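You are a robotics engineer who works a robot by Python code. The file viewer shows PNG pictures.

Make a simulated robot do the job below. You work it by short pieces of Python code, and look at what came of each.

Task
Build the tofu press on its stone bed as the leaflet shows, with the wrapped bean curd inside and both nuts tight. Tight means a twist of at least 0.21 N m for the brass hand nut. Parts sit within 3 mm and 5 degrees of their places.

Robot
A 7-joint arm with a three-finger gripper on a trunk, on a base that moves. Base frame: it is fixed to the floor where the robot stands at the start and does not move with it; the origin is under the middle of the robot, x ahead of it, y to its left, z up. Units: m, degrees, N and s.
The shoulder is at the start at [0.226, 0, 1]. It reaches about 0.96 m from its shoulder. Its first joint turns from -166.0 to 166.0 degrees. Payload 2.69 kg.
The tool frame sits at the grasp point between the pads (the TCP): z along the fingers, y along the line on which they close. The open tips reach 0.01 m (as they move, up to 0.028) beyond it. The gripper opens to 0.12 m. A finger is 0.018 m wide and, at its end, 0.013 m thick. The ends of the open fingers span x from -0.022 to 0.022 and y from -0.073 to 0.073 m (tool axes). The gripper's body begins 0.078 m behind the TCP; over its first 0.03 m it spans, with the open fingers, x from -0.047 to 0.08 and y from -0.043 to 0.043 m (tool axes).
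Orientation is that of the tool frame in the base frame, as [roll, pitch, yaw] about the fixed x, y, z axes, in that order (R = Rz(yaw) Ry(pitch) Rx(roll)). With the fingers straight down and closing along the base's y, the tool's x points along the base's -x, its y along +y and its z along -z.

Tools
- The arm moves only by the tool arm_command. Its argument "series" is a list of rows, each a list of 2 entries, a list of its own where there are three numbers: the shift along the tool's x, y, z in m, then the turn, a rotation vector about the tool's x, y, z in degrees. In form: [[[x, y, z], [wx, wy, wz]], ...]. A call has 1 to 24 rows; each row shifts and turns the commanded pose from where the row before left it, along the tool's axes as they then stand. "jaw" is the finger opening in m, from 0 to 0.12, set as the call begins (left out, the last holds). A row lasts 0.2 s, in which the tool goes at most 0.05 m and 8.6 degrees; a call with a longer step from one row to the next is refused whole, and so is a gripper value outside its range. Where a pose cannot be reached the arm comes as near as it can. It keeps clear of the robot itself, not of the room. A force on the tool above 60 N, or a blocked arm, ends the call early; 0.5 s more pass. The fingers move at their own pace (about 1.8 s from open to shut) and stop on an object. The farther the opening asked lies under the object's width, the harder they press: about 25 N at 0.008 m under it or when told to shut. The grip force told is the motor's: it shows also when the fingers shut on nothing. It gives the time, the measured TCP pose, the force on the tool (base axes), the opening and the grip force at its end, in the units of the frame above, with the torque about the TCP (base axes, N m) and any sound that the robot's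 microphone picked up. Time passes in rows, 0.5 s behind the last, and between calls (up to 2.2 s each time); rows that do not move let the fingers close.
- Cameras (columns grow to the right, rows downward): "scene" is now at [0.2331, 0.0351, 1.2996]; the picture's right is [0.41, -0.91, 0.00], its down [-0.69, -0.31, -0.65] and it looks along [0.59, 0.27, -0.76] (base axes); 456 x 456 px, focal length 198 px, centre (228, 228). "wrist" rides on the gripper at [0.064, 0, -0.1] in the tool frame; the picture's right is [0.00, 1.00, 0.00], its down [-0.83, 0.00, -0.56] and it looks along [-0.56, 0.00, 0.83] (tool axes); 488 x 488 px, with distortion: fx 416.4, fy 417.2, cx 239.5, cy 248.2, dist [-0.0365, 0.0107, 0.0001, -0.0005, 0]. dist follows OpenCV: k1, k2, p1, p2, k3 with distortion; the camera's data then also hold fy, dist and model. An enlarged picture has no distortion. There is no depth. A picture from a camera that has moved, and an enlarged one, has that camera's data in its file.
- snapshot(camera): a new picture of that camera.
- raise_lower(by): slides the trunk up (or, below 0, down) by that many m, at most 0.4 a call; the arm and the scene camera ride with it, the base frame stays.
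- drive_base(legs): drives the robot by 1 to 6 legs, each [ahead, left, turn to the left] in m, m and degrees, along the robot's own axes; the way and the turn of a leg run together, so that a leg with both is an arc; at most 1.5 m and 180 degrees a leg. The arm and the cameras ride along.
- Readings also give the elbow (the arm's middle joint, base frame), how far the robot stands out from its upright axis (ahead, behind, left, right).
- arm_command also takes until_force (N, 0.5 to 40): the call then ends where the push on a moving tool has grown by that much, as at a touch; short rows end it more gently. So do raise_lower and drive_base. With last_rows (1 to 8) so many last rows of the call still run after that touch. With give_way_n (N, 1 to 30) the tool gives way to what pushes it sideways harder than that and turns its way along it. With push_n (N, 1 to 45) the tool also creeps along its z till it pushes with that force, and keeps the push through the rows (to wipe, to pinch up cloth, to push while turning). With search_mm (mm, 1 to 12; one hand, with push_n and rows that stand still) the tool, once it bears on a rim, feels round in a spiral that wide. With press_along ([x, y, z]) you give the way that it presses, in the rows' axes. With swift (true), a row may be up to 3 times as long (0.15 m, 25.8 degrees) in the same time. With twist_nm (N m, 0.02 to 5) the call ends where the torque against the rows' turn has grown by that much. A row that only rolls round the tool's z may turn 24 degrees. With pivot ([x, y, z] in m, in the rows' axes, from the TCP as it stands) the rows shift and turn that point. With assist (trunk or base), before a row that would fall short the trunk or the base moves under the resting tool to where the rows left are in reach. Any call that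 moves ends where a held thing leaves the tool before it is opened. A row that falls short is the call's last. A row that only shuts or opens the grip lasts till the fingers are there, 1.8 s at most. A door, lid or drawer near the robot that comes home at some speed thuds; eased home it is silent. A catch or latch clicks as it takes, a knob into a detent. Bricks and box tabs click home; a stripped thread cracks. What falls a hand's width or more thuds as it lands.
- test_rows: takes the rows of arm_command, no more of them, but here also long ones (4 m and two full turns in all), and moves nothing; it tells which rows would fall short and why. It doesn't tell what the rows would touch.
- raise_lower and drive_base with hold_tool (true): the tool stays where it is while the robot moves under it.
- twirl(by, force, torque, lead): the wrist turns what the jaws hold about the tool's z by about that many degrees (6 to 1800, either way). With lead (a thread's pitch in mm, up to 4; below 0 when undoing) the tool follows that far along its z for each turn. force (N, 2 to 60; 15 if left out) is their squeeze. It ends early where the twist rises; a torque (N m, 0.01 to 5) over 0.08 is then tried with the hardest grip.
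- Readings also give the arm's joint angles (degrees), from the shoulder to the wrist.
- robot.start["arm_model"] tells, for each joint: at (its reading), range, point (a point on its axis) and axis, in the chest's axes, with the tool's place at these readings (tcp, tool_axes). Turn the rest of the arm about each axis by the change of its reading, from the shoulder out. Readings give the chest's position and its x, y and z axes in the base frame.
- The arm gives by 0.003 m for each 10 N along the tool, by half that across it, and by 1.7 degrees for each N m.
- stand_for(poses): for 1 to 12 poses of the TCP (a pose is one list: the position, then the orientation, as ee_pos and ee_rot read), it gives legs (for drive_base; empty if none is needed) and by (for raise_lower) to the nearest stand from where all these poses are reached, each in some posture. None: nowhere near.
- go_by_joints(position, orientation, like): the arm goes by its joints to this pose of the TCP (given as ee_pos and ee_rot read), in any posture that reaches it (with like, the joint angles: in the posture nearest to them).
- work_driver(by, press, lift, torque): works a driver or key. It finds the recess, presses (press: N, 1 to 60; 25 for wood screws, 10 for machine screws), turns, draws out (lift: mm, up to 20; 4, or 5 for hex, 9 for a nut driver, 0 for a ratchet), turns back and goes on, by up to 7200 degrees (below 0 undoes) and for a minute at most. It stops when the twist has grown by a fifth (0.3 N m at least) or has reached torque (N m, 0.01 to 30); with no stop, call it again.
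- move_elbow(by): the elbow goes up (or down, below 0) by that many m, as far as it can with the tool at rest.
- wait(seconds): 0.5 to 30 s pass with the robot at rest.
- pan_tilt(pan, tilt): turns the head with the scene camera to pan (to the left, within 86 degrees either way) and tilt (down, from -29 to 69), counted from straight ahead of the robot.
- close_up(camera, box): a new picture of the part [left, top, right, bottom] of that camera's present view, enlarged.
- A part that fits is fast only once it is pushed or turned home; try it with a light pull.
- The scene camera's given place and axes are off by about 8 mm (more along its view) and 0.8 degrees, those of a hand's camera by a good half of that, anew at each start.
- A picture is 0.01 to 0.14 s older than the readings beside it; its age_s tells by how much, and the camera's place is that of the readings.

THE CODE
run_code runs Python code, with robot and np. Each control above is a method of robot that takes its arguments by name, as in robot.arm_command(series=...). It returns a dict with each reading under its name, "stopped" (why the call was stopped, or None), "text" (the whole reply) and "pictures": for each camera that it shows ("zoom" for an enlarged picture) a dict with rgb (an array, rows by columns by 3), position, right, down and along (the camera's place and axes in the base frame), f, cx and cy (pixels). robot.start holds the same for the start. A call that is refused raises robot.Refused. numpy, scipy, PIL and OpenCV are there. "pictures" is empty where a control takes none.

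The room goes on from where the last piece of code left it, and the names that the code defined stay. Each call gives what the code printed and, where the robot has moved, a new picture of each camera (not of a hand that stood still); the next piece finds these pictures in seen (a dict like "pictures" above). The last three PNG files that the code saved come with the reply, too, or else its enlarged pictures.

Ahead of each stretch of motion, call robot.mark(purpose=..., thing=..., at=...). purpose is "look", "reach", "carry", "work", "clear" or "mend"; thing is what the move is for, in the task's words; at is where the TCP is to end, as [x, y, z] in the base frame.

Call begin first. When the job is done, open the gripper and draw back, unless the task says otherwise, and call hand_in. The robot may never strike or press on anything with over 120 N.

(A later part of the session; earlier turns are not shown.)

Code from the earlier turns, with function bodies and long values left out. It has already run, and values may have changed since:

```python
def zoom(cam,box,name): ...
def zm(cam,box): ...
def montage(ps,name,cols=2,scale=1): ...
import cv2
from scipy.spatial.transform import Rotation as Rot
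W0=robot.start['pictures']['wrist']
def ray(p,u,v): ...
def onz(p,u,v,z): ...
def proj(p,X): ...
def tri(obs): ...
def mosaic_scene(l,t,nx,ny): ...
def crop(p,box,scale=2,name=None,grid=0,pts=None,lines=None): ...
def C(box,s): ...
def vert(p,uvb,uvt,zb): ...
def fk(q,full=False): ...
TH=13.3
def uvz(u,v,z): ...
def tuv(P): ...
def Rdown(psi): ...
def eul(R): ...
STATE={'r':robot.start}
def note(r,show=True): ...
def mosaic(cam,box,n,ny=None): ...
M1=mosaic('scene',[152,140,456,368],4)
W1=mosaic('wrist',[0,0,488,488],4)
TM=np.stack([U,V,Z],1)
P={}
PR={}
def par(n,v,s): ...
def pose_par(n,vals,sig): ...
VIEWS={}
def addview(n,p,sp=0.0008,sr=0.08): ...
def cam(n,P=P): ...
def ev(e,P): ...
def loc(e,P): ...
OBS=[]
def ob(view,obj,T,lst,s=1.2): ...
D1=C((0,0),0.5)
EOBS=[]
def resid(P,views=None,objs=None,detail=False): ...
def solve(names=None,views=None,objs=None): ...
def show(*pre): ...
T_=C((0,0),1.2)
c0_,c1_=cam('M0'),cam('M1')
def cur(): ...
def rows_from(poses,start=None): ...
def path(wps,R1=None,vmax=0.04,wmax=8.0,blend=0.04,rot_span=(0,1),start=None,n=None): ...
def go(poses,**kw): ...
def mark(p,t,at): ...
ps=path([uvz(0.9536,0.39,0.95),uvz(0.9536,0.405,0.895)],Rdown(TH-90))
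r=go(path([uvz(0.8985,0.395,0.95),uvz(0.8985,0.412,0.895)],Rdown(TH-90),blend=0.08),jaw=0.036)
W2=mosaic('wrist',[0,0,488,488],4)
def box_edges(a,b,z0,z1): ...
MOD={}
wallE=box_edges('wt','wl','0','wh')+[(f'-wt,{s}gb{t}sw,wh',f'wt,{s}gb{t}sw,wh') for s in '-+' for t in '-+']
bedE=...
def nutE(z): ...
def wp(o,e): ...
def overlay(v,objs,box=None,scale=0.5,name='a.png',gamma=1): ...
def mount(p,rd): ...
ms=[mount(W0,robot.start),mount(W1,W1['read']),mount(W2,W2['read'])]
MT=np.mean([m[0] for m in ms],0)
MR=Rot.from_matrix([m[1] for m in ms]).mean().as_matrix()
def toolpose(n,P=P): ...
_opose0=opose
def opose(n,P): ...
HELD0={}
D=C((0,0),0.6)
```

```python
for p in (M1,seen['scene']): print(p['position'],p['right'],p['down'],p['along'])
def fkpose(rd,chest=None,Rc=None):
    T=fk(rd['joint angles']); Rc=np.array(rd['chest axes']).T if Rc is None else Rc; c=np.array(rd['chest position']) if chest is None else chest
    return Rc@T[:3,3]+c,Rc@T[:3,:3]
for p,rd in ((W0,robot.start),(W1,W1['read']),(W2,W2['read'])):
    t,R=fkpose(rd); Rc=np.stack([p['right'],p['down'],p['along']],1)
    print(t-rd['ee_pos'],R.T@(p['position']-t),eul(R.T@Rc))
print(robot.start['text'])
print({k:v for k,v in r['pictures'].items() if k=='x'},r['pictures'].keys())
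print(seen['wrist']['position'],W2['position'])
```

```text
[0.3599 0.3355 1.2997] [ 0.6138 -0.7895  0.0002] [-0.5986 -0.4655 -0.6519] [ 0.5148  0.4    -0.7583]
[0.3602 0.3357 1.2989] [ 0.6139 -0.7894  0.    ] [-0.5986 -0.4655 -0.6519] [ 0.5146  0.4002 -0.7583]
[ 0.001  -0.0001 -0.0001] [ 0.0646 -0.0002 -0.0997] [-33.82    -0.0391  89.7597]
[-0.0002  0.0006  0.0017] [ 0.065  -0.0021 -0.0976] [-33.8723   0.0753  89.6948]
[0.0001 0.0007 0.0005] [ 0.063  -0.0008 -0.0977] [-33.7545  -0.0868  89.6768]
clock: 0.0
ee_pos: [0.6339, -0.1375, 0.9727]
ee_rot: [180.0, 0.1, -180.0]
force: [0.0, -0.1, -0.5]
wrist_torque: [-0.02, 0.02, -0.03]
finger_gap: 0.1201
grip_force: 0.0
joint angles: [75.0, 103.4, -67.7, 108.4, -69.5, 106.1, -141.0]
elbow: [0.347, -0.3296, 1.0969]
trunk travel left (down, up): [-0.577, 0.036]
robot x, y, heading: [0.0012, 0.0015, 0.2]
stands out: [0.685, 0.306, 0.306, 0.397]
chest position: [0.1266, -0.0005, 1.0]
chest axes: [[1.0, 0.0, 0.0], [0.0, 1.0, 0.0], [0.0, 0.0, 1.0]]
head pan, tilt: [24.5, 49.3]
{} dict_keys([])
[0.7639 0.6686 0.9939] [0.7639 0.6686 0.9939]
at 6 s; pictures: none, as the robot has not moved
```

```python
def best(v):
    R,t=toolpose(v); return t,R
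def gofrom(st,poses,**kw):
    rows=rows_from(poses,st); assert len(rows)<=24,len(rows)
    r=note(robot.arm_command(series=rows,**kw)); STATE['cmd']=poses[-1]; return r
STILL=[[0,0,0],[0,0,0]]
def jaw(w,n=1): return note(robot.arm_command(series=[STILL]*n,jaw=w))
st=best('W2'); print(tuv(st[0]),eul(st[1]))
tg=wp('w1','0,0,wh+0.001')
mark('reach','first long wall',tg)
r=gofrom(st,path([tg],Rdown(TH-90),start=st,vmax=0.025))
r=jaw(0.0)
W3=mosaic('wrist',[0,0,488,488],4);addview('W3',W3,0.0006,0.06)
overlay('W3',list(MOD),scale=0.6);
```

```text
[0.8979 0.4109 0.8944] [-179.804    -0.1129  103.3117]
t 7.0 uvz [0.9001 0.4133 0.8276] rot [179.6, 0.3, 103.3] F [0.2, 1.1, 0.0] T [-0.03, 0.03, -0.01] gap 0.0355 0.1 stop None
  q [26.3, 104.1, -92.9, 98.4, -76.9, 85.3, -18.7] elbow [0.7086, 0.2561, 1.0846] chest [0.2639, 0.2767, 1.0] [0.1403, 0.2453, 13.4]
t 8.0 uvz [0.9002 0.4133 0.8276] rot [179.6, 0.3, 103.3] F [1.3, 0.0, 0.3] T [0.0, 0.0, 0.03] gap 0.0121 25.2 stop None
  q [26.3, 104.1, -92.9, 98.4, -76.9, 85.3, -18.7] elbow [0.7086, 0.2561, 1.0846] chest [0.2639, 0.2767, 0.9999] [0.1403, 0.2453, 13.4]
at 8 s; pictures: scene, wrist, a.png
```

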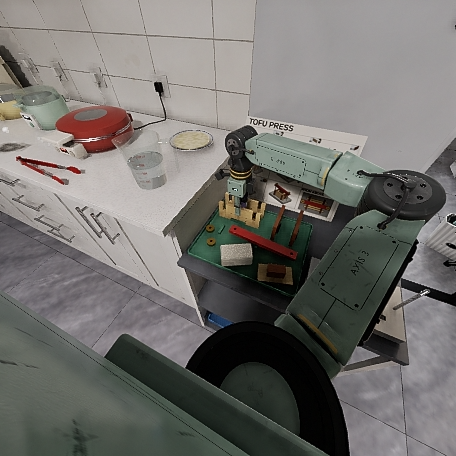

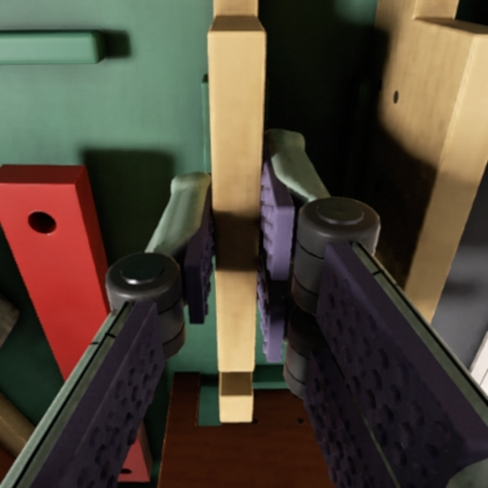

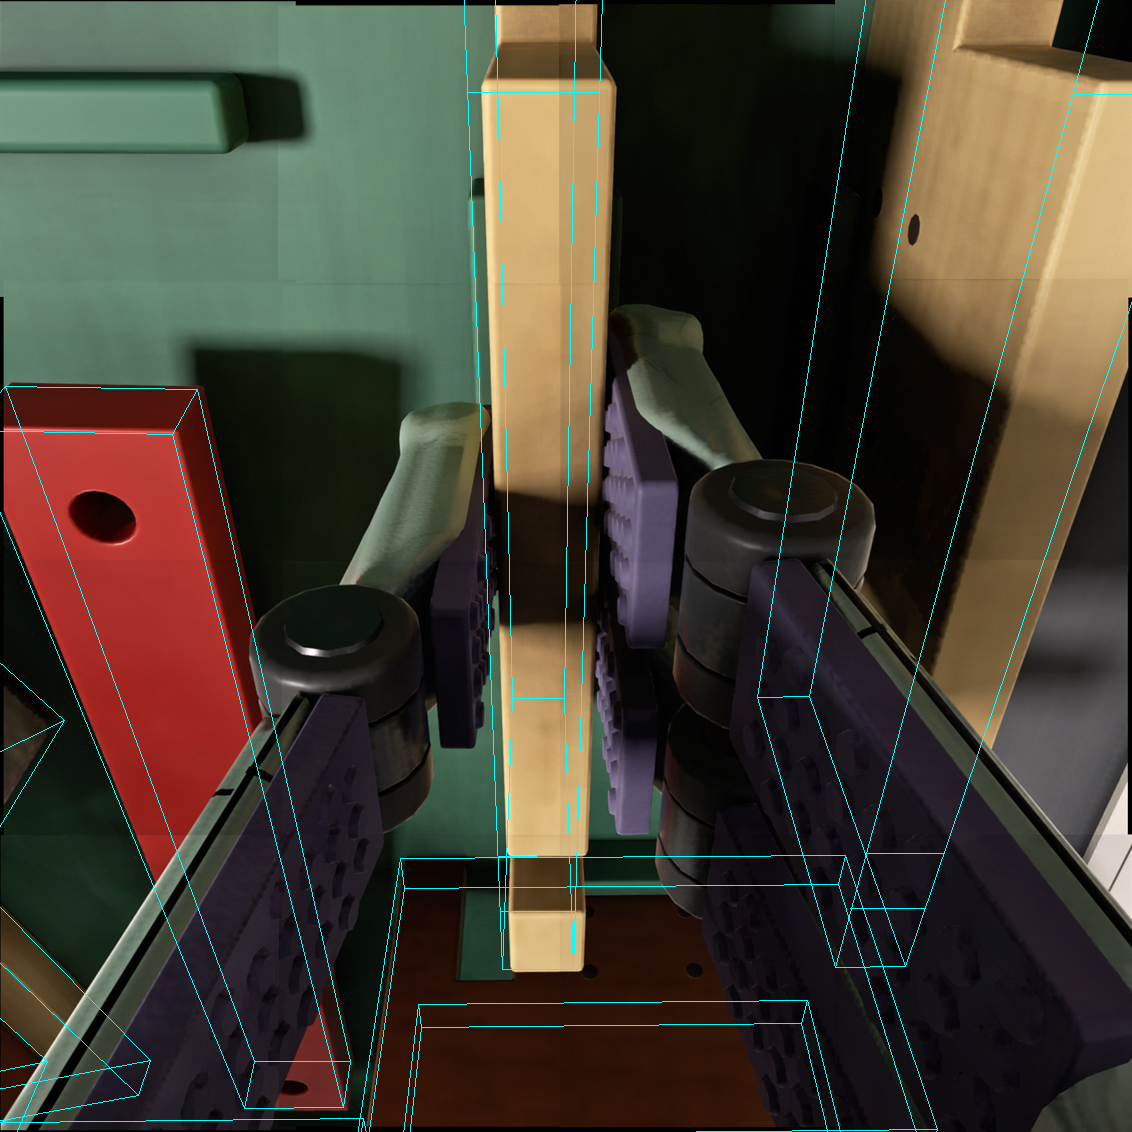

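```python
ob('W3','bar',D,[('ra,rl,rt',179,431),('ra,rl,0',203,387),('0,rb,rt',103,518)],2)
st=(uvz(0.9002,0.4129,0.8277),Rot.from_euler('xyz',[179.8,0.1,103.3],degrees=True).as_matrix())
tg=wp('bed','ga,0,wh+0.002+0.012')
mark('carry','first long wall',wp('bed','ga,0,wh-0.004'))
r=gofrom(st,path([uvz(0.9002,0.4129,0.925),uvz(0.7994,0.0133,0.925),tg],Rdown(TH-90),start=st,blend=0.035))
W4=mosaic('wrist',[0,0,488,488],4);addview('W4',W4,0.0006,0.06)
def hold(name,mod,R0,t,sig=(0.002,0.003,0.003,1,1,1)):
    HELD0[name]=R0; pose_par(name,list(t)+[0,0,0],sig); MOD[name]=MOD[mod]
Rm90=Rdown(-90).T
hold('hw1','w1',Rm90,[0,-0.001,-0.070])
class MD(dict):
    def __missing__(s,k): return s[k.split('@')[0]]
MOD=MD(MOD)
overlay('W4',['bed','hw1@W4'],scale=0.6);overlay('W4',[],scale=0.6,name='b.png');
```

```text
t 11.8 uvz [0.7984 0.0155 0.8566] rot [179.8, 0.0, 103.3] F [0.0, -1.3, -0.4] T [-0.03, -0.03, -0.02] gap 0.0121 24.9 stop None
  q [87.3, 100.4, -81.5, 117.5, -76.9, 92.5, -58.7] elbow [0.4932, -0.0305, 1.0683] chest [0.2639, 0.2767, 1.0002] [0.1403, 0.2453, 13.4]
at 12 s; pictures: scene, wrist, a.png, b.png
```

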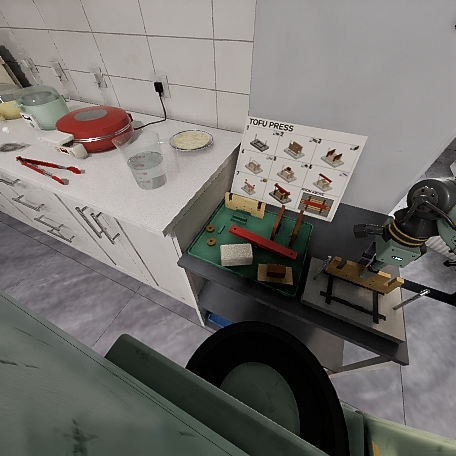

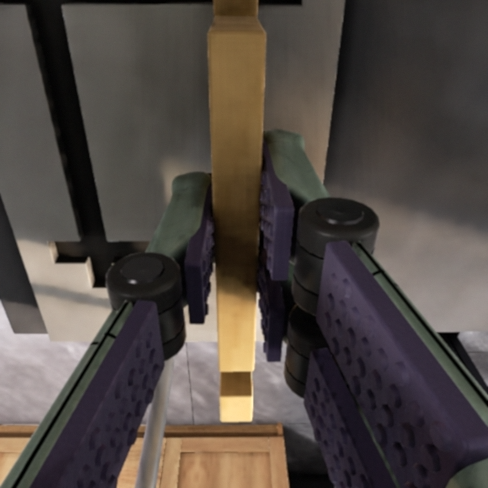

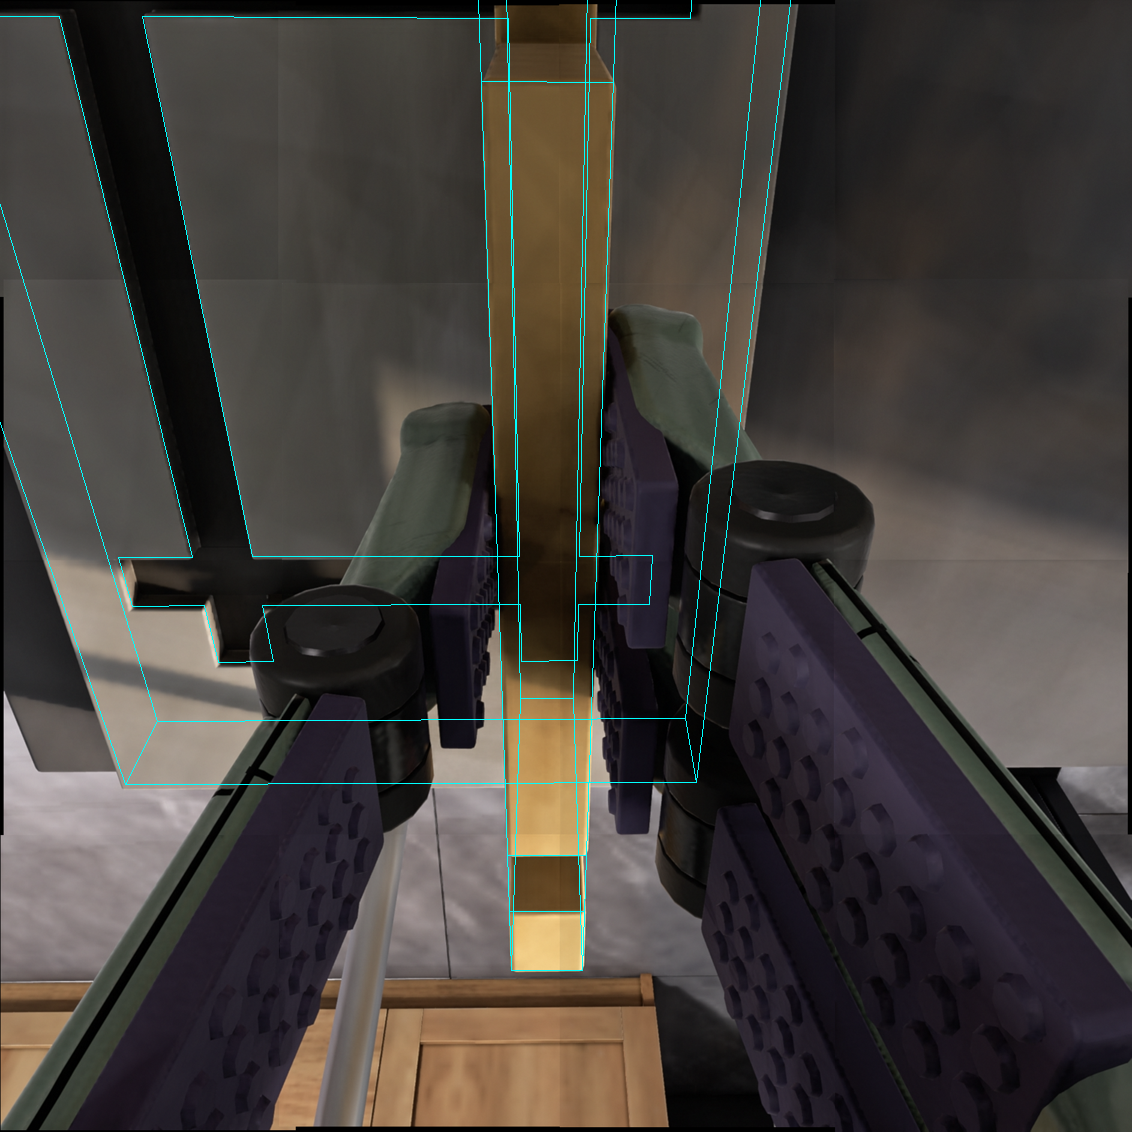

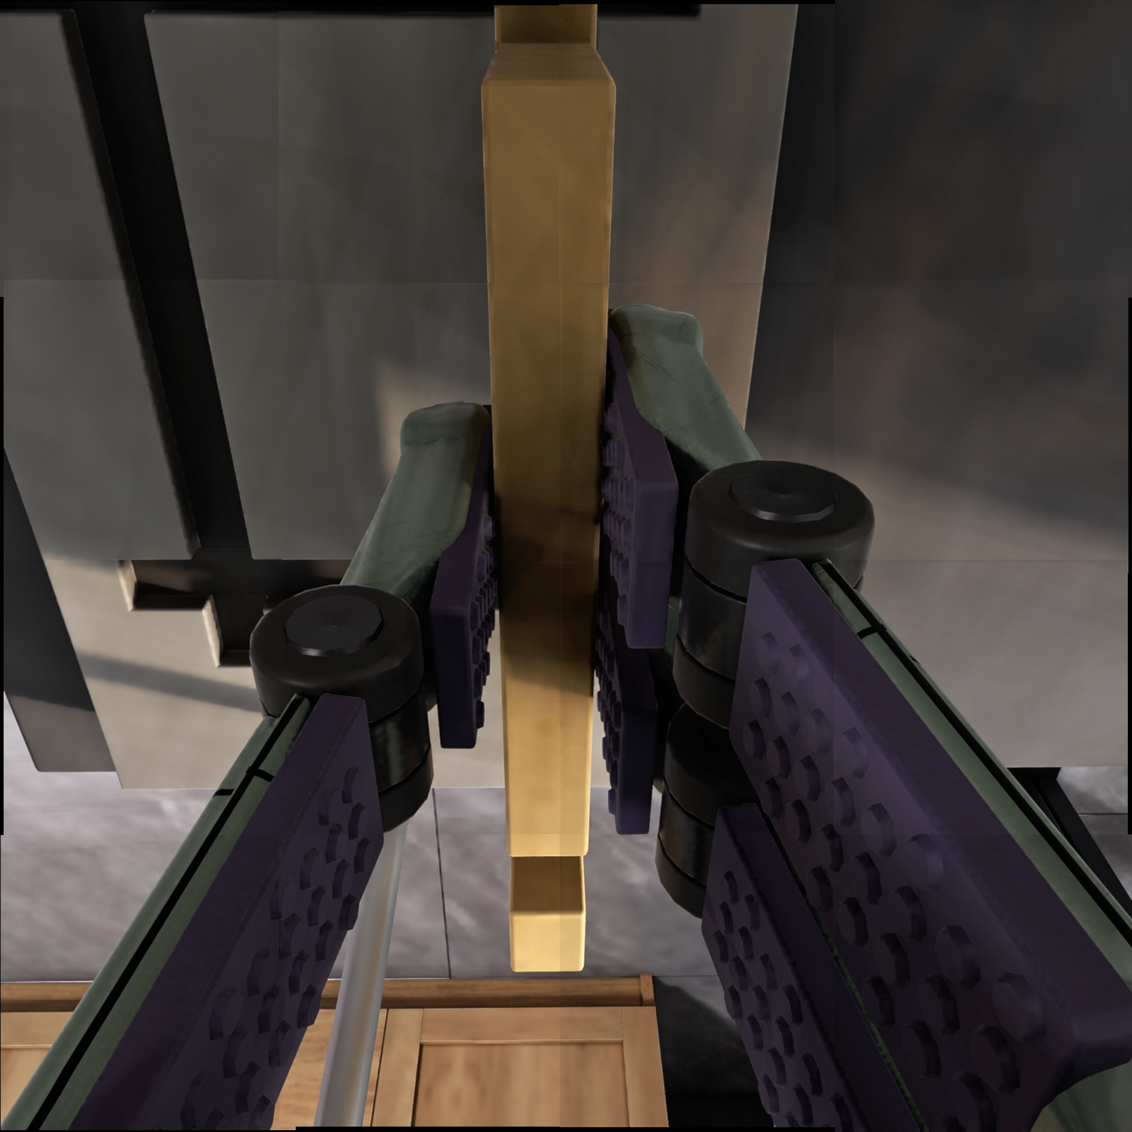

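```python
ob('W4','hw1@W4',D,[('-wt,gb-sw,wh',481,80),('wt,gb-sw,wh',617,80),('-wt,gb-sw,sd',495,43),('wt,gb-sw,sd',597,43),('-wt,-gb+sw,wh',507,856),('wt,-gb+sw,wh',588,856),('-wt,-gb-sw,wh',509,912),('wt,-gb-sw,wh',586,912),('-wt,-wl,wh',511,972),('wt,-wl,wh',584,971)],2)
ob('W4','bed',D,[('-ga-gw,gb-sw*0-gw,0',61,13),('-ga+gw,gb-gw,0',145,14),('gs,gb-gw,0',701,16),('-ga-gw,-gb+gw,0',191,559),('-ga+gw,-gb+gw,0',252,559),('-gs,-gb+gw,0',116,560),('-gs,-gb-gw,0',129,611),('-ga-gw,-gb-gw,0',203,610),('-ga-gw,-gl,0',216,667),('-ba,-bb,0',122,789)],2)
EOBS.append(('W4','bed','ba,-bb,0','ba,bb,0',np.array([D(798,10),D(747,428)]),2))
def sview(n,box=[290,220,442,372],k=2):
    p=mosaic('scene',box,k); addview(n,p,0.0006,0.03); return p
M2=sview('M2')
solve()
overlay('M2',['bed','hw1@W4'],(50,150,850,750),1.4,'a.png',0.7);overlay('M2',[],(50,150,850,750),1.4,'b.png',0.7)
def rel(o,ref='bed'):
    R,t=opose(o,P);Rb,tb=opose(ref,P); return Rb.T@(t-tb)*1000,eul(Rb.T@R)
print(rel('hw1@W4'));show('','wrist','W4','bed','hw1')
```

```text
it 3 rms 0.45688600205753027
(array([34.2155, -0.2021, 13.2382]), array([0.6405, 0.1839, 0.061 ]))
 tray=0.7572(0.0018) ga=0.0361(0.0001) gb=0.0579(0.0001) gw=0.0066(0.0001) gl=0.0809(0.0002) gs=0.0591(0.0002) ba=0.0748(0.0002) bb=0.1215(0.0003) bh=0.0245(0.0009) rb=0.1020(0.0002) rh=0.1190(0.0005) wl=0.0798(0.0002) wh=0.0681(0.0003) wt=0.0060(0.0000) sw=0.0066(0.0001) sd=0.0333(0.0008) el=0.0577(0.0002) ca=0.0275(0.0008) cb=0.0491(0.0005) ch=0.0396(0.0017) la=0.0287(0.0003) lb=0.0507(0.0003) lh=0.0107(0.0009) ka=0.0135(0.0004) kb=0.0261(0.0003) kh=0.0418(0.0008) ra=0.0150(0.0001) rl=0.1178(0.0002) rt=0.0137(0.0003) nh=0.0153(0.0020) nr=0.0160(0.0200) tip36=0.0265(0.0016) g36=0.0179(0.0002) fw=0.0088(0.0002) fo=0.0127(0.0002)
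wrist t0=0.0004(0.0004) r0=0.4488(0.1022) t1=0.0000(0.0009) r1=0.4213(0.1265) t2=0.0081(0.0017) r2=0.1861(0.1101) f=0.0020(0.0024)
W4 t0=-0.0002(0.0005) r0=0.0599(0.0566) t1=-0.0007(0.0005) r1=0.0370(0.0572) t2=0.0009(0.0005) r2=-0.0320(0.0548)
bed u=0.7642(0.0006) v=0.0135(0.0007) z=0.7755(0.0018) ra=-0.0025(0.0100) rb=0.0009(0.0100) yaw=0.0085(0.1106)
hw1 u=-0.0004(0.0003) v=-0.0006(0.0006) z=-0.0698(0.0017) ra=0.6048(0.1995) rb=0.3588(0.2331) yaw=0.0452(0.1210)
at 12 s; pictures: a.png, b.png
```

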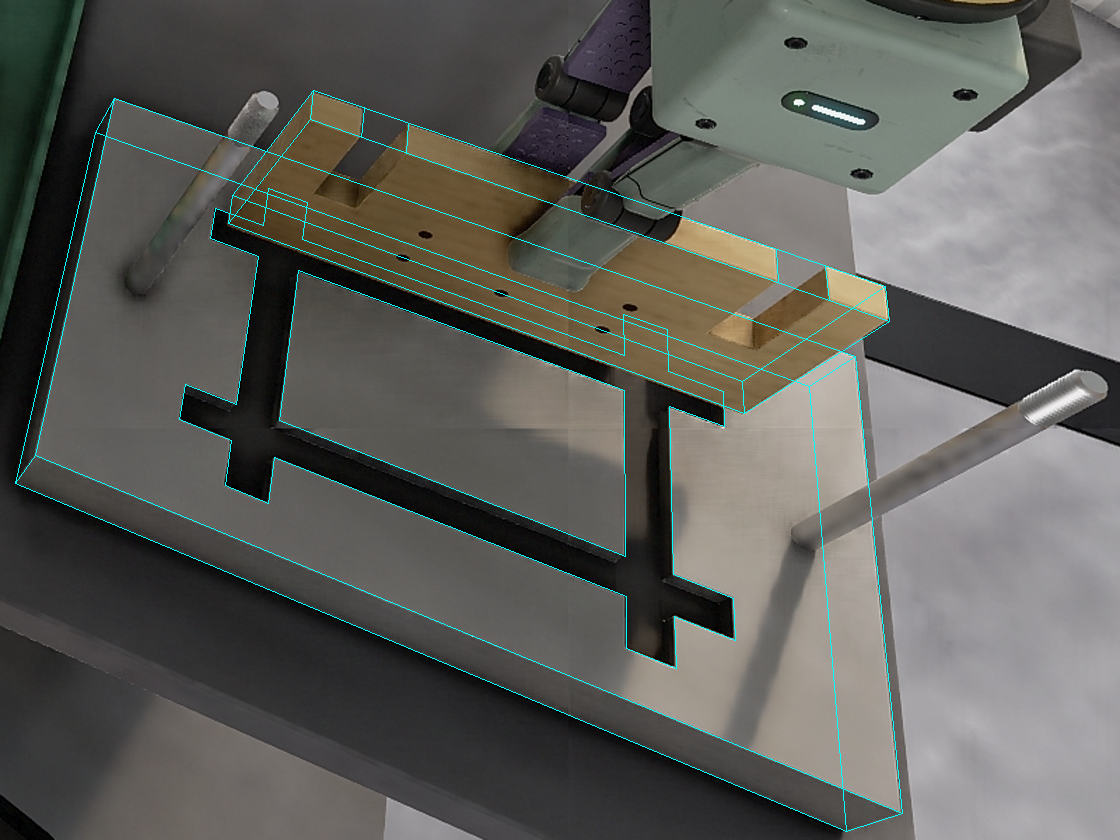

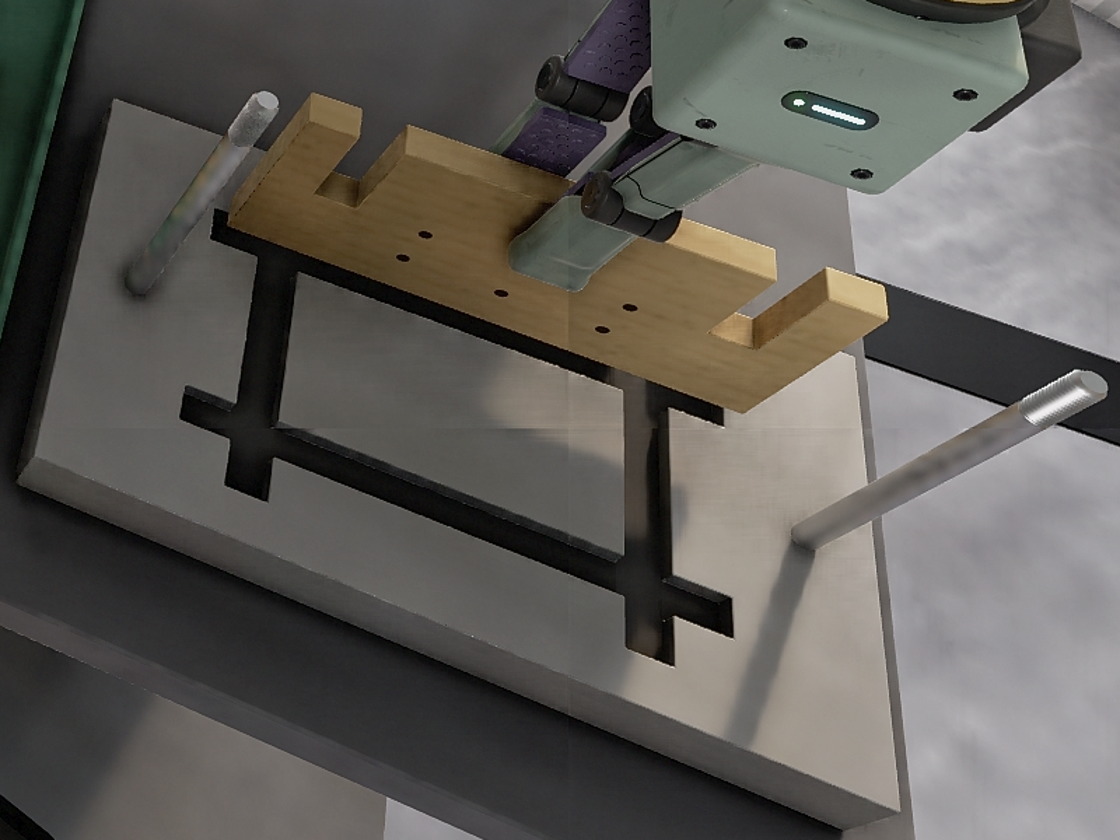

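```python
from scipy.ndimage import map_coordinates,gaussian_filter1d
wallE=[e for e in box_edges('wt','wl','0','wh') if not (e[0].endswith('wh') and e[0].split(',')[1]!=e[1].split(',')[1])]
for s in '-+':
    wallE+=[(f'{s}wt,-gb+sw,wh',f'{s}wt,gb-sw,wh')]
    for t in '-+':
        wallE+=[(f'-wt,{s}gb{t}sw,wh',f'wt,{s}gb{t}sw,wh'),(f'{s}wt,{t}(gb+sw),wh',f'{s}wt,{t}wl,wh'),(f'{s}wt,{t}gb-sw,sd',f'{s}wt,{t}gb+sw,sd')]
        for q in '-+': wallE+=[(f'{q}wt,{s}gb{t}sw,wh',f'{q}wt,{s}gb{t}sw,sd')]
par('ed',0.035,0.003)
endE=[e for e in box_edges('el','wt','0','wh') if not (e[0].endswith(',0') and e[1].endswith(',0') and e[0].split(',')[0]!=e[1].split(',')[0])]
for s in '-+':
    endE+=[(f'-ga+sw,{s}wt,0',f'ga-sw,{s}wt,0')]
    for t in '-+':
        endE+=[(f'{t}(ga+sw),{s}wt,0',f'{t}el,{s}wt,0'),(f'{t}ga-sw,{s}wt,ed',f'{t}ga+sw,{s}wt,ed')]
        for q in '-+': endE+=[(f'{s}ga{t}sw,{q}wt,0',f'{s}ga{t}sw,{q}wt,ed')]
for k in ('w1','w2','hw1'): MOD[k]=wallE
for k in ('e1','e2'): MOD[k]=endE
wallB=[('-wt,-wl,0','wt,wl,sd'),('-wt,-gb+sw,0','wt,gb-sw,wh'),('-wt,gb+sw,0','wt,wl,wh'),('-wt,-wl,0','wt,-gb-sw,wh')]
endB=[('-el,-wt,ed','el,wt,wh'),('-ga+sw,-wt,0','ga-sw,wt,wh'),('ga+sw,-wt,0','el,wt,wh'),('-el,-wt,0','-ga-sw,wt,wh')]
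BOX=MD(w1=wallB,w2=wallB,hw1=wallB,e1=endB,e2=endB,bed=[('-ba,-bb,-bh','ba,bb,0')],curd=[('-ca,-cb,0','ca,cb,ch')],lid=[('-la,-lb,0','la,lb,lh'),('-ka,-kb,0','ka,kb,kh')],bar=[('-ra,-rl,0','ra,rl,rt')],n1=[],n2=[])
def hold(name,mod,R0,t,sig=(0.002,0.003,0.003,1,1,1)):
    HELD0[name]=R0; pose_par(name,list(t)+[0,0,0],sig); MOD[name]=MOD[mod]; BOX[name]=BOX[mod]
def visible(c,X,objs):
    vis=np.ones(len(X),bool)
    for o in objs:
        R,t=opose(o,P); O=R.T@(c['position']-t); Y=(X-t)@R; d=Y-O
        for a,b in BOX[o]:
            lo=loc(a,P)+0.0001;hi=loc(b,P)-0.0001
            with np.errstate(all='ignore'): t0=(lo-O)/d;t1=(hi-O)/d
            tn=np.minimum(t0,t1).max(1);tf=np.maximum(t0,t1).min(1)
            vis&=~((tn<tf)&(tn<1)&(tf>0))
    return vis
def edges(v,objs,occ=(),rng=4,thr=3.0,sig=1.0,mask=None):
    global EOBS
    EOBS[:]=[e for e in EOBS if not (e[0]==v and e[1] in objs)]
    c=cam(v); im=c['rgb'].astype(np.float32); H,W=im.shape[:2]; n_=0
    for o in objs:
        for ea,eb in MOD[o]:
            A_,B_=wp(o,ea),wp(o,eb)
            if min((A_-c['position'])@c['along'],(B_-c['position'])@c['along'])<0.02: continue
            q=proj(c,np.array([A_,B_]));L=np.hypot(*(q[1]-q[0]))
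            if L<14: continue
            m=int(np.clip(L/3,8,200)); X=A_+np.linspace(0.12 if L<150 else 0.03,0.88 if L<150 else 0.97,m)[:,None]*(B_-A_)
            X=X[visible(c,X,list(objs)+list(occ))]
            if len(X)<5: continue
            s=proj(c,X); s=s[(s[:,0]>rng+12)&(s[:,0]<W-rng-12)&(s[:,1]>rng+12)&(s[:,1]<H-rng-12)]
            if mask is not None and len(s): s=s[~mask[s[:,1].astype(int),s[:,0].astype(int)]]
            if len(s)<5: continue
            d=(q[1]-q[0])/L;nn=np.array([-d[1],d[0]]); off=np.arange(-rng-3,rng+3.01,0.5)
            G=s[:,None,None,:]+off[None,:,None,None]*nn+np.array([-1.5,0,1.5])[None,None,:,None]*d
            pr=np.stack([map_coordinates(im[...,k],[G[...,1],G[...,0]],order=1).mean(2) for k in range(3)],-1)
            g=np.linalg.norm(gaussian_filter1d(pr,2,axis=1,order=1),axis=-1)*2
            ids=c['id'][G[:,:,1,1].round().astype(int),G[:,:,1,0].round().astype(int)]; same=ids.min(1)==ids.max(1)
            g=g[:,5:-5];of=off[5:-5];k=g.argmax(1);ok=(k>0)&(k<len(of)-1)&(g.max(1)>thr)&same
            if ok.sum()<5: continue
            i=np.where(ok)[0];k=k[ok];a,b,cc=g[i,k-1],g[i,k],g[i,k+1];e=of[k]+0.25*(a-cc)/(a-2*b+cc)
            x=(s[i]-q[0])@d; bestm=None; rs=np.random.RandomState(0)
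            for _ in range(40):
                j=rs.choice(len(x),2,replace=False); sl=(e[j[1]]-e[j[0]])/(x[j[1]]-x[j[0]])
                if abs(sl)>0.04: sl=0
                inl=np.abs(e-e[j[0]]-sl*(x-x[j[0]]))<0.6
                if bestm is None or inl.sum()>bestm.sum(): bestm=inl
            if bestm.sum()<5 or (bestm.sum()<0.5*len(s) and bestm.sum()<18): continue
            co=np.polyfit(x[bestm],e[bestm],1); xs=np.percentile(x[bestm],[10,90] if np.ptp(x[bestm])>50 else [50])
            EOBS.append((v,o,ea,eb,q[0]+xs[:,None]*d+np.polyval(co,xs)[:,None]*nn,sig)); n_+=1
    return n_
def prune(k=3):
    out=resid(P,detail=True)[len(OBS):]; keep=[np.abs(r).max()<k for l,r in out]
    EOBS[:]=[e for e,kp in zip(EOBS,keep) if kp]; return len(keep)-sum(keep)
allo=['bed','w1','w2','e1','e2','lid','bar']
print(edges('M0',allo,['curd'],3,sig=0.7),edges('M1',allo,['curd'],3,sig=0.7),edges('M2',['bed','hw1@W4'],[],3,sig=0.7),edges('W1',['bed','e1','bar'],[],6,2,1.5),edges('W2',['bed','w1','w2','e1','e2','bar'],[],6,2,1.5),edges('W3',['w2','e2','bar'],['w1'],6,2,1.5),edges('W4',['bed','hw1@W4'],[],6,2,1.5))
import time;t0=time.time();solve();print(prune(2.5));solve();print(time.time()-t0)
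print(rel('hw1@W4'));show('','scene','wrist','W4','bed','hw1')
```

```text
111 123 55 43 59 17 26
it 3 rms 0.5770075546864818
4
it 2 rms 0.5596612283569815
12.997633457183838
(array([34.3577, -0.4447, 12.3346]), array([0.4037, 0.1275, 0.0826]))
 tray=0.7571(0.0017) ga=0.0360(0.0001) gb=0.0580(0.0001) gw=0.0066(0.0000) gl=0.0810(0.0001) gs=0.0590(0.0001) ba=0.0749(0.0001) bb=0.1218(0.0002) bh=0.0241(0.0002) rb=0.1020(0.0002) rh=0.1194(0.0004) wl=0.0799(0.0001) wh=0.0690(0.0002) wt=0.0060(0.0000) sw=0.0067(0.0000) sd=0.0340(0.0002) el=0.0579(0.0001) ca=0.0275(0.0008) cb=0.0492(0.0005) ch=0.0401(0.0017) la=0.0288(0.0002) lb=0.0506(0.0001) lh=0.0109(0.0004) ka=0.0132(0.0002) kb=0.0257(0.0001) kh=0.0425(0.0004) ra=0.0149(0.0001) rl=0.1179(0.0002) rt=0.0138(0.0002) nh=0.0160(0.0019) nr=0.0160(0.0200) tip36=0.0264(0.0016) g36=0.0179(0.0002) fw=0.0089(0.0002) fo=0.0127(0.0002) ed=0.0350(0.0002)
scene t0=0.0091(0.0012) r0=-0.1460(0.0770) t1=-0.0011(0.0015) r1=-0.5571(0.0850) t2=-0.0195(0.0019) r2=-0.0321(0.0849) f=-0.0005(0.0014)
wrist t0=0.0003(0.0003) r0=0.4343(0.0547) t1=0.0001(0.0009) r1=0.4851(0.0784) t2=0.0078(0.0016) r2=0.3117(0.0867) f=-0.0013(0.0016)
W4 t0=-0.0002(0.0005) r0=0.0302(0.0503) t1=-0.0007(0.0005) r1=0.0506(0.0527) t2=0.0006(0.0004) r2=-0.0918(0.0472)
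bed u=0.7640(0.0005) v=0.0137(0.0007) z=0.7762(0.0017) ra=-0.0021(0.0099) rb=0.0006(0.0099) yaw=-0.0073(0.0943)
hw1 u=-0.0004(0.0002) v=-0.0006(0.0006) z=-0.0702(0.0017) ra=0.3983(0.0953) rb=0.2802(0.1238) yaw=-0.0061(0.1006)
at 12 s; pictures: none, as the robot has not moved
```

```python
def tool_for(h,v,tloc,Rloc=np.eye(3),ref='bed'):
    Rt,t=toolpose(v);Ro,to=opose(h+'@'+v,P);Rb,tb=opose(ref,P)
    Rn=Rb@Rloc@Ro.T; return tb+Rb@np.array(tloc)+Rn@(t-to),Rn@Rt
def vp(*vs): return [f'{v}.{k}{i}' for v in vs for k in 'tr' for i in range(3)]
def op(*os_): return [f'{o}.{k}' for o in os_ for k in ('u','v','z','ra','rb','yaw')]
CNT=[4]
def wview():
    CNT[0]+=1;n=f'W{CNT[0]}'; addview(n,mosaic('wrist',[0,0,488,488],4),0.0006,0.06); return n
def measure(h,fixed,scene=True,free=()):
    w=wview(); m='S'+w[1:]; hs=[h+'@'+w] if h else []
    vs=[w]
    if scene:
        sview(m,[304,220,456,372]); vs.append(m)
    if h:
        for k in op(h): PR[k]=(P[k],0.0005 if k[-2:] in('.u','.v','.z') else 0.3)
    for rg in (14,7,5):
        n=[edges(w,fixed+hs,[],rg,2,1.5)]
        if scene: n.append(edges(m,fixed+hs,[],max(3,rg//3),2,0.7))
        solve(vp(*vs)+(op(h) if h else [])+op(*free),vs)
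    prune(2.5);solve(vp(*vs)+(op(h) if h else [])+op(*free),vs)
    print(w,n,rel(hs[0]) if h else '',tuv(best(w)[0]))
    return w
st=best('W4'); p,R=tool_for('hw1','W4',[P['ga'],0,0.002])
r=gofrom(st,path([p],R,start=st,n=3))
w=measure('hw1',['bed'])
overlay('S'+w[1:],['bed','hw1@'+w],(0,150,800,750),1.2,'a.png',0.7);
```

```text
t 12.9 uvz [0.7998 0.016  0.8474] rot [179.7, 0.3, 103.4] F [0.2, 0.0, -1.0] T [0.01, -0.03, 0.0] gap 0.0121 25.1 stop None
  q [86.9, 99.8, -82.8, 117.9, -78.5, 91.6, -58.2] elbow [0.4943, -0.031, 1.0661] chest [0.2639, 0.2767, 1.0002] [0.1403, 0.2453, 13.4]
it 3 rms 1.089882020515792
it 2 rms 0.7073182205914385
it 2 rms 0.7139590773223957
it 1 rms 0.633965260291623
W5 [29, 50] (array([37.0206, -0.1888,  1.2652]), array([-0.1109, -0.0047,  0.0746])) [0.8011 0.0148 0.8479]
at 13 s; pictures: scene, wrist, a.png
```

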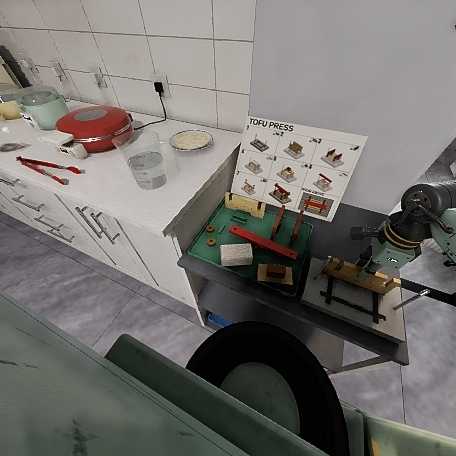

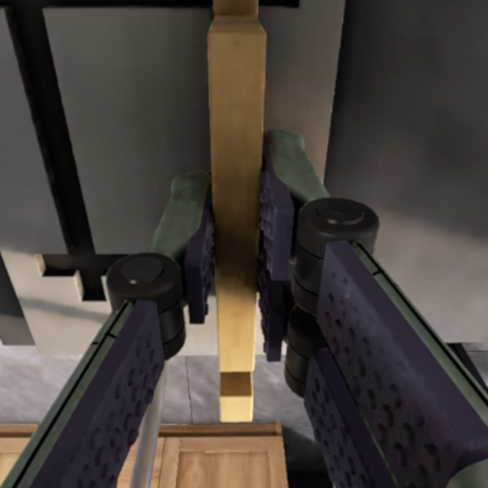

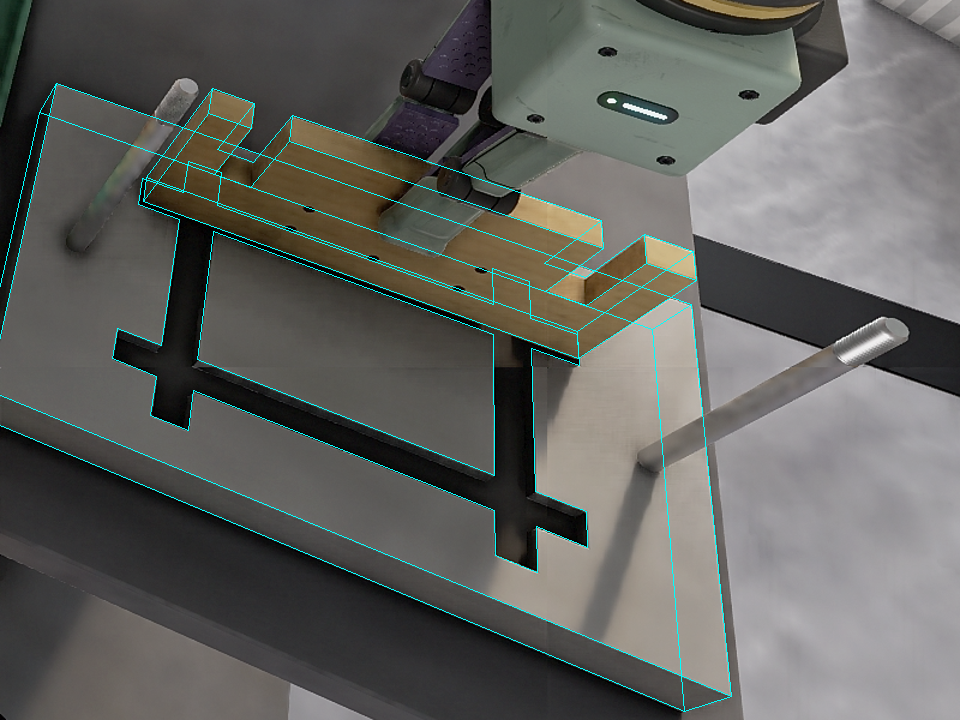

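```python
def relrows(ds,R=None):
    R=cur()[1] if R is None else R
    return [[[float(x) for x in R.T@uvz(*np.array(d)/1000.)],[0,0,0]] for d in ds]
r=note(robot.arm_command(series=relrows([(-0.9,0.15,0),(0,0,-0.7)]+[(0,0,-1.5)]*6),until_force=4))
w=measure('hw1',['bed'])
overlay('S'+w[1:],[],(0,150,800,750),1.2,'a.png',0.7);
```

```text
t 15.1 uvz [0.7983 0.0151 0.8411] rot [179.6, 0.3, 103.3] F [0.1, -0.1, 0.4] T [0.09, -0.01, -0.02] gap 0.0121 25.2 stop stopped in row 8: the force on the tool changed by as much as was asked; the commanded pose now lies on the row's line, as far along as the tool got
  q [87.2, 99.4, -83.5, 118.2, -79.1, 91.2, -58.2] elbow [0.4922, -0.0309, 1.0625] chest [0.2639, 0.2767, 1.0002] [0.1403, 0.2453, 13.4]
it 3 rms 1.0877710200764725
it 2 rms 0.7277980657091594
it 1 rms 0.7340348533013819
it 1 rms 0.6210413231313864
W6 [29, 50] (array([35.5306, -0.8987, -5.1212]), array([0.1169, 0.0221, 0.0968])) [0.7996 0.014  0.8415]
at 15 s; pictures: scene, wrist, a.png
```

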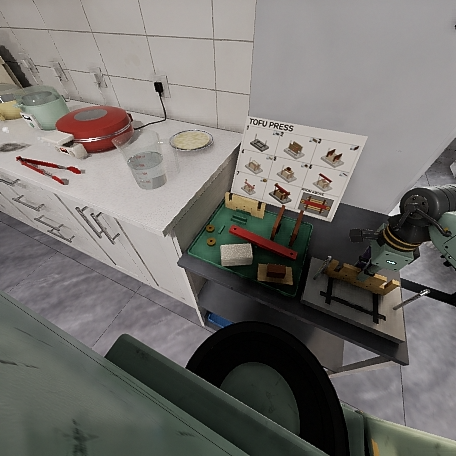

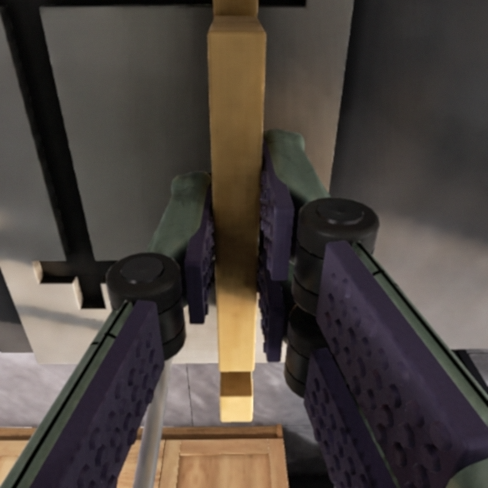

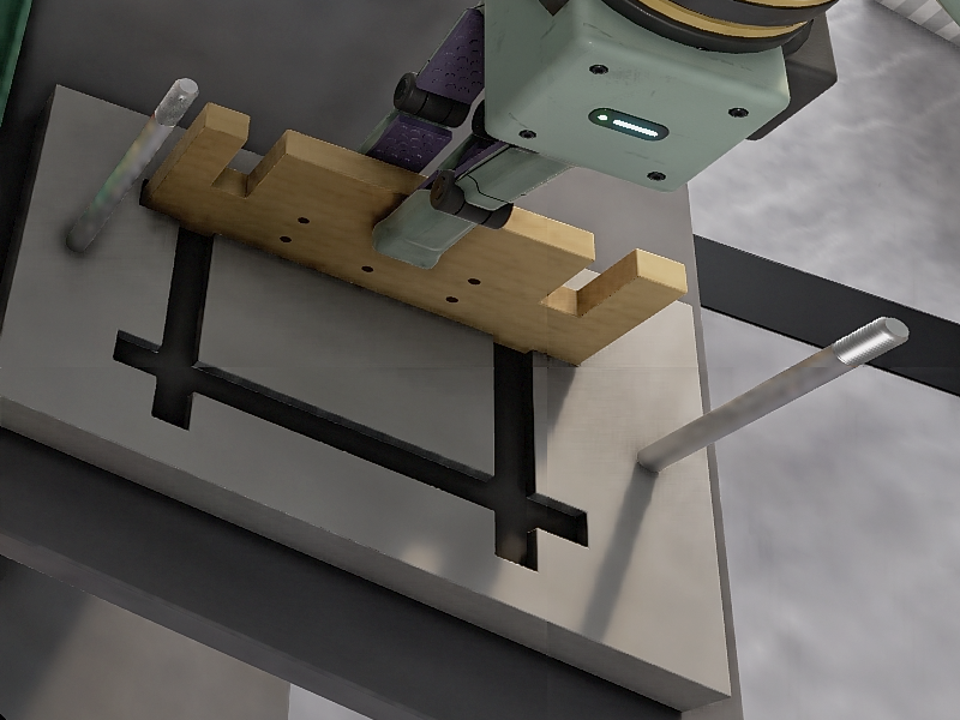

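```python
_solve=solve
import io,contextlib
def solve(*a,**k):
    with contextlib.redirect_stdout(io.StringIO()) as s: _solve(*a,**k)
    STATE['fit']=s.getvalue()
r=note(robot.arm_command(series=relrows([(0.2,0.45,0),(0.1,0.45,-0.2)])))
w=measure('hw1',['bed'])
```

```text
t 15.6 uvz [0.8005 0.0159 0.8414] rot [179.7, 0.4, 103.3] F [1.1, -0.3, 0.6] T [0.04, -0.05, 0.0] gap 0.0121 24.9 stop None
  q [87.0, 99.4, -83.5, 118.2, -79.1, 91.2, -58.0] elbow [0.4958, -0.0297, 1.0589] chest [0.2639, 0.2767, 1.0002] [0.1403, 0.2452, 13.4]
W7 [29, 49] (array([36.0197,  0.2474, -5.0253]), array([0.1728, 0.0324, 0.1143])) [0.8001 0.0152 0.8415]
at 16 s; pictures: scene, wrist, 189_zoom.png, 190_zoom.png, 191_zoom.png
```

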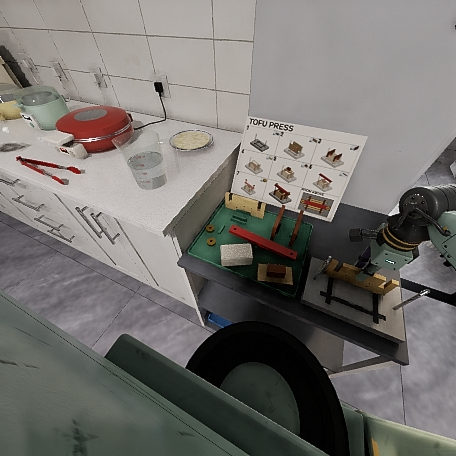

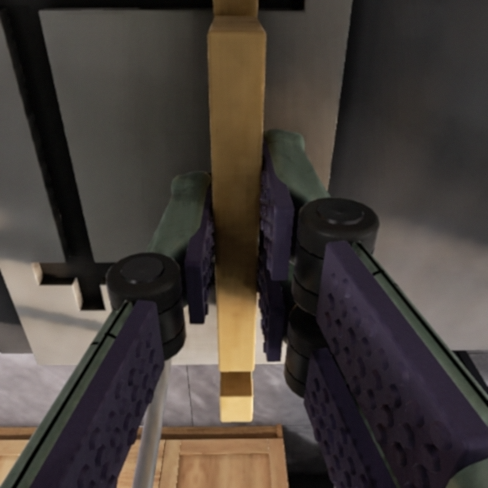

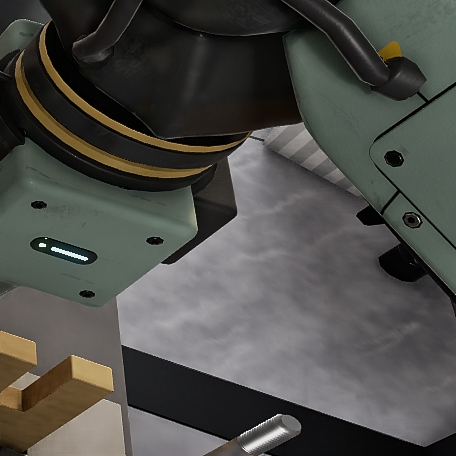

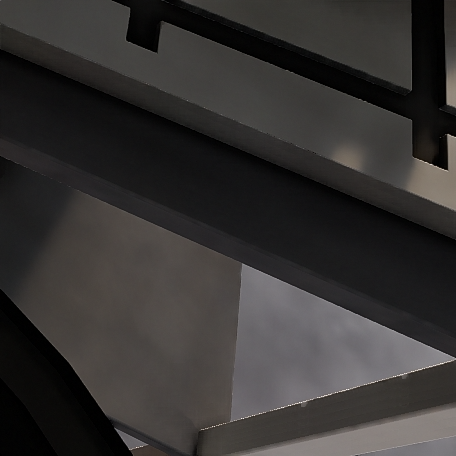

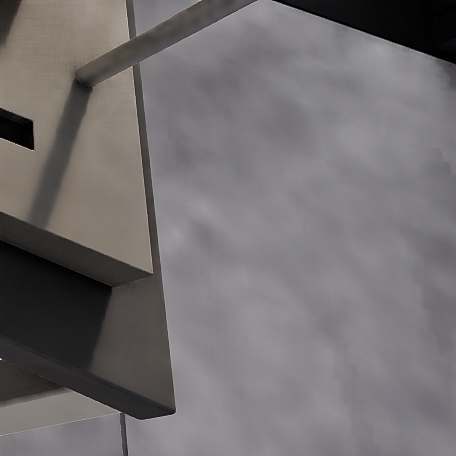

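```python
mark('clear','first long wall',uvz(0.80,0.015,0.93))
r=jaw(0.036)
st=best('W7'); tg=wp('w2','0,0,wh+0.001')
mark('reach','second long wall',tg)
r=gofrom(st,path([uvz(0.80,0.015,0.935),uvz(0.9546,0.412,0.91),tg],Rdown(TH-90+0.2),start=st,blend=0.05))
w=measure(None,['w2','e2'],scene=False)
print(tuv(tg),eul(best(w)[1]))
overlay(w,['w2','e2'],scale=0.4);
```

```text
t 16.6 uvz [0.8004 0.0159 0.8413] rot [179.7, 0.4, 103.3] F [0.4, 0.4, -0.6] T [-0.02, -0.05, -0.04] gap 0.0364 0.1 stop None
  q [87.0, 99.4, -83.5, 118.3, -79.1, 91.2, -58.0] elbow [0.4958, -0.0297, 1.0589] chest [0.2639, 0.2767, 1.0002] [0.1403, 0.2453, 13.4]
t 20.4 uvz [0.9544 0.4132 0.8241] rot [-179.8, 0.2, 103.3] F [0.3, 1.2, -0.1] T [-0.01, -0.02, -0.02] gap 0.0364 0.1 stop None
  q [21.9, 103.4, -95.7, 85.6, -76.1, 85.7, -27.4] elbow [0.7153, 0.281, 1.0775] chest [0.2639, 0.2767, 1.0002] [0.1403, 0.2453, 13.4]
W8 [21]  [0.9556 0.413  0.8244]
[0.9552 0.4124 0.8271] [-179.8662    0.1563  103.3603]
at 20 s; pictures: scene, wrist, a.png
```

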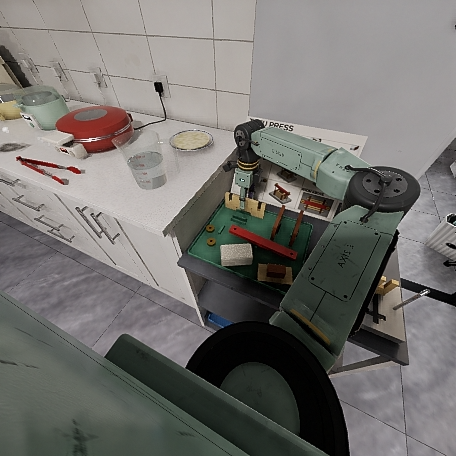

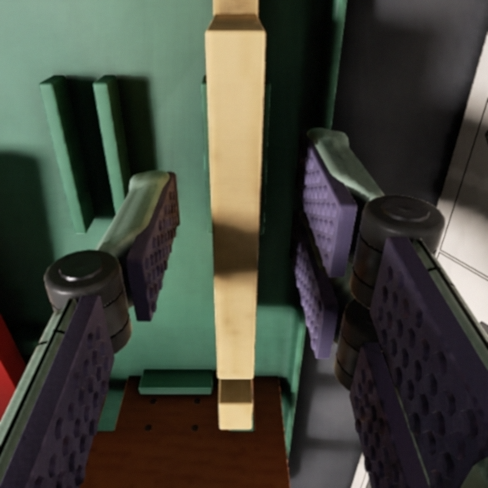

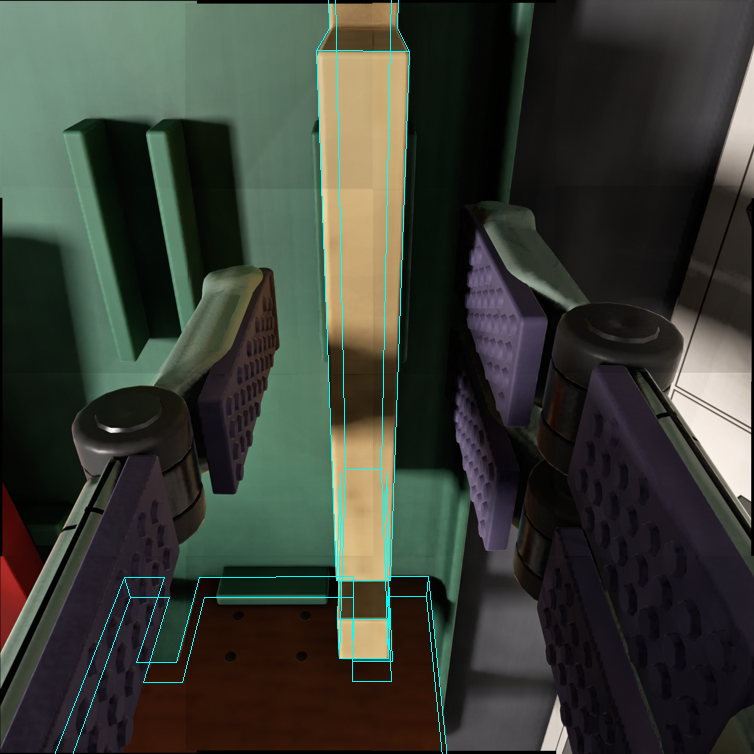

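```python
def grab(name,o,v,R0,center=None,sig=(0.001,0.001,0.001,0.5,0.5,0.5)):
    Rt,t=toolpose(v);Ro,to=opose(o,P); tl=R0.T@Rt.T@(to-t); e=eul(R0.T@Rt.T@Ro)
    hold(name,o,R0,tl,sig)
    for k,x in zip(('ra','rb','yaw'),e): par(f'{name}.{k}',x,0.5)
    for k,x in (center or {}).items(): par(f'{name}.{k}',x,PR[f'{name}.{k}'][1])
def placed(name,h,v):
    R,t=opose(h+'@'+v,P); pose_par(name,list(tuv(t))+list(eul(TM.T@R)),[0.001]*3+[1]*3); MOD[name]=MOD[h];BOX[name]=BOX[h]
placed('pw1','hw1','W7')
grab('hw2','w2','W8',Rm90,dict(u=P['hw1.u'],rb=P['hw1.rb'],yaw=0))
r=jaw(0.0)
st=best('W8'); p,R=tool_for('hw2','W8',[-P['ga'],0,0.006])
mark('carry','second long wall',p-[0,0,0.011])
r=gofrom(st,path([uvz(0.9556,0.413,0.93),uvz(0.726,0.22,0.935),uvz(0.728,0.014,0.935),p],R,start=st,blend=0.04))
w=measure('hw2',['bed','pw1'],free=['pw1']);print(rel('pw1'))
overlay('S'+w[1:],['hw2@'+w,'pw1'],(0,150,800,750),1.0,'a.png',0.7);overlay(w,['bed','pw1','hw2@'+w],scale=0.5,name='b.png');
```

```text
t 21.4 uvz [0.9551 0.414  0.8247] rot [-179.9, 0.1, 103.3] F [-0.6, 0.8, 0.0] T [0.02, -0.02, -0.01] gap 0.0119 24.7 stop None
  q [21.9, 103.4, -95.7, 85.6, -76.1, 85.7, -27.4] elbow [0.7153, 0.281, 1.0775] chest [0.2639, 0.2767, 1.0002] [0.1403, 0.2453, 13.4]
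t 25.6 uvz [0.7287 0.0126 0.8494] rot [179.8, 0.3, 103.5] F [0.3, -0.6, -1.3] T [0.01, -0.03, 0.01] gap 0.0119 24.9 stop None
  q [98.1, 99.0, -79.4, 128.9, -76.7, 92.4, -58.1] elbow [0.4273, -0.0509, 1.0603] chest [0.2639, 0.2767, 1.0001] [0.1403, 0.2453, 13.4]
W9 [19, 61] (array([-34.2726,  -2.2911,   7.0596]), array([-0.0743, -0.1653,  0.1516])) [0.7297 0.0119 0.8507]
(array([35.3325,  0.5175, -4.7272]), array([-0.0473,  0.5375, -0.1324]))
at 26 s; pictures: scene, wrist, a.png, b.png
```

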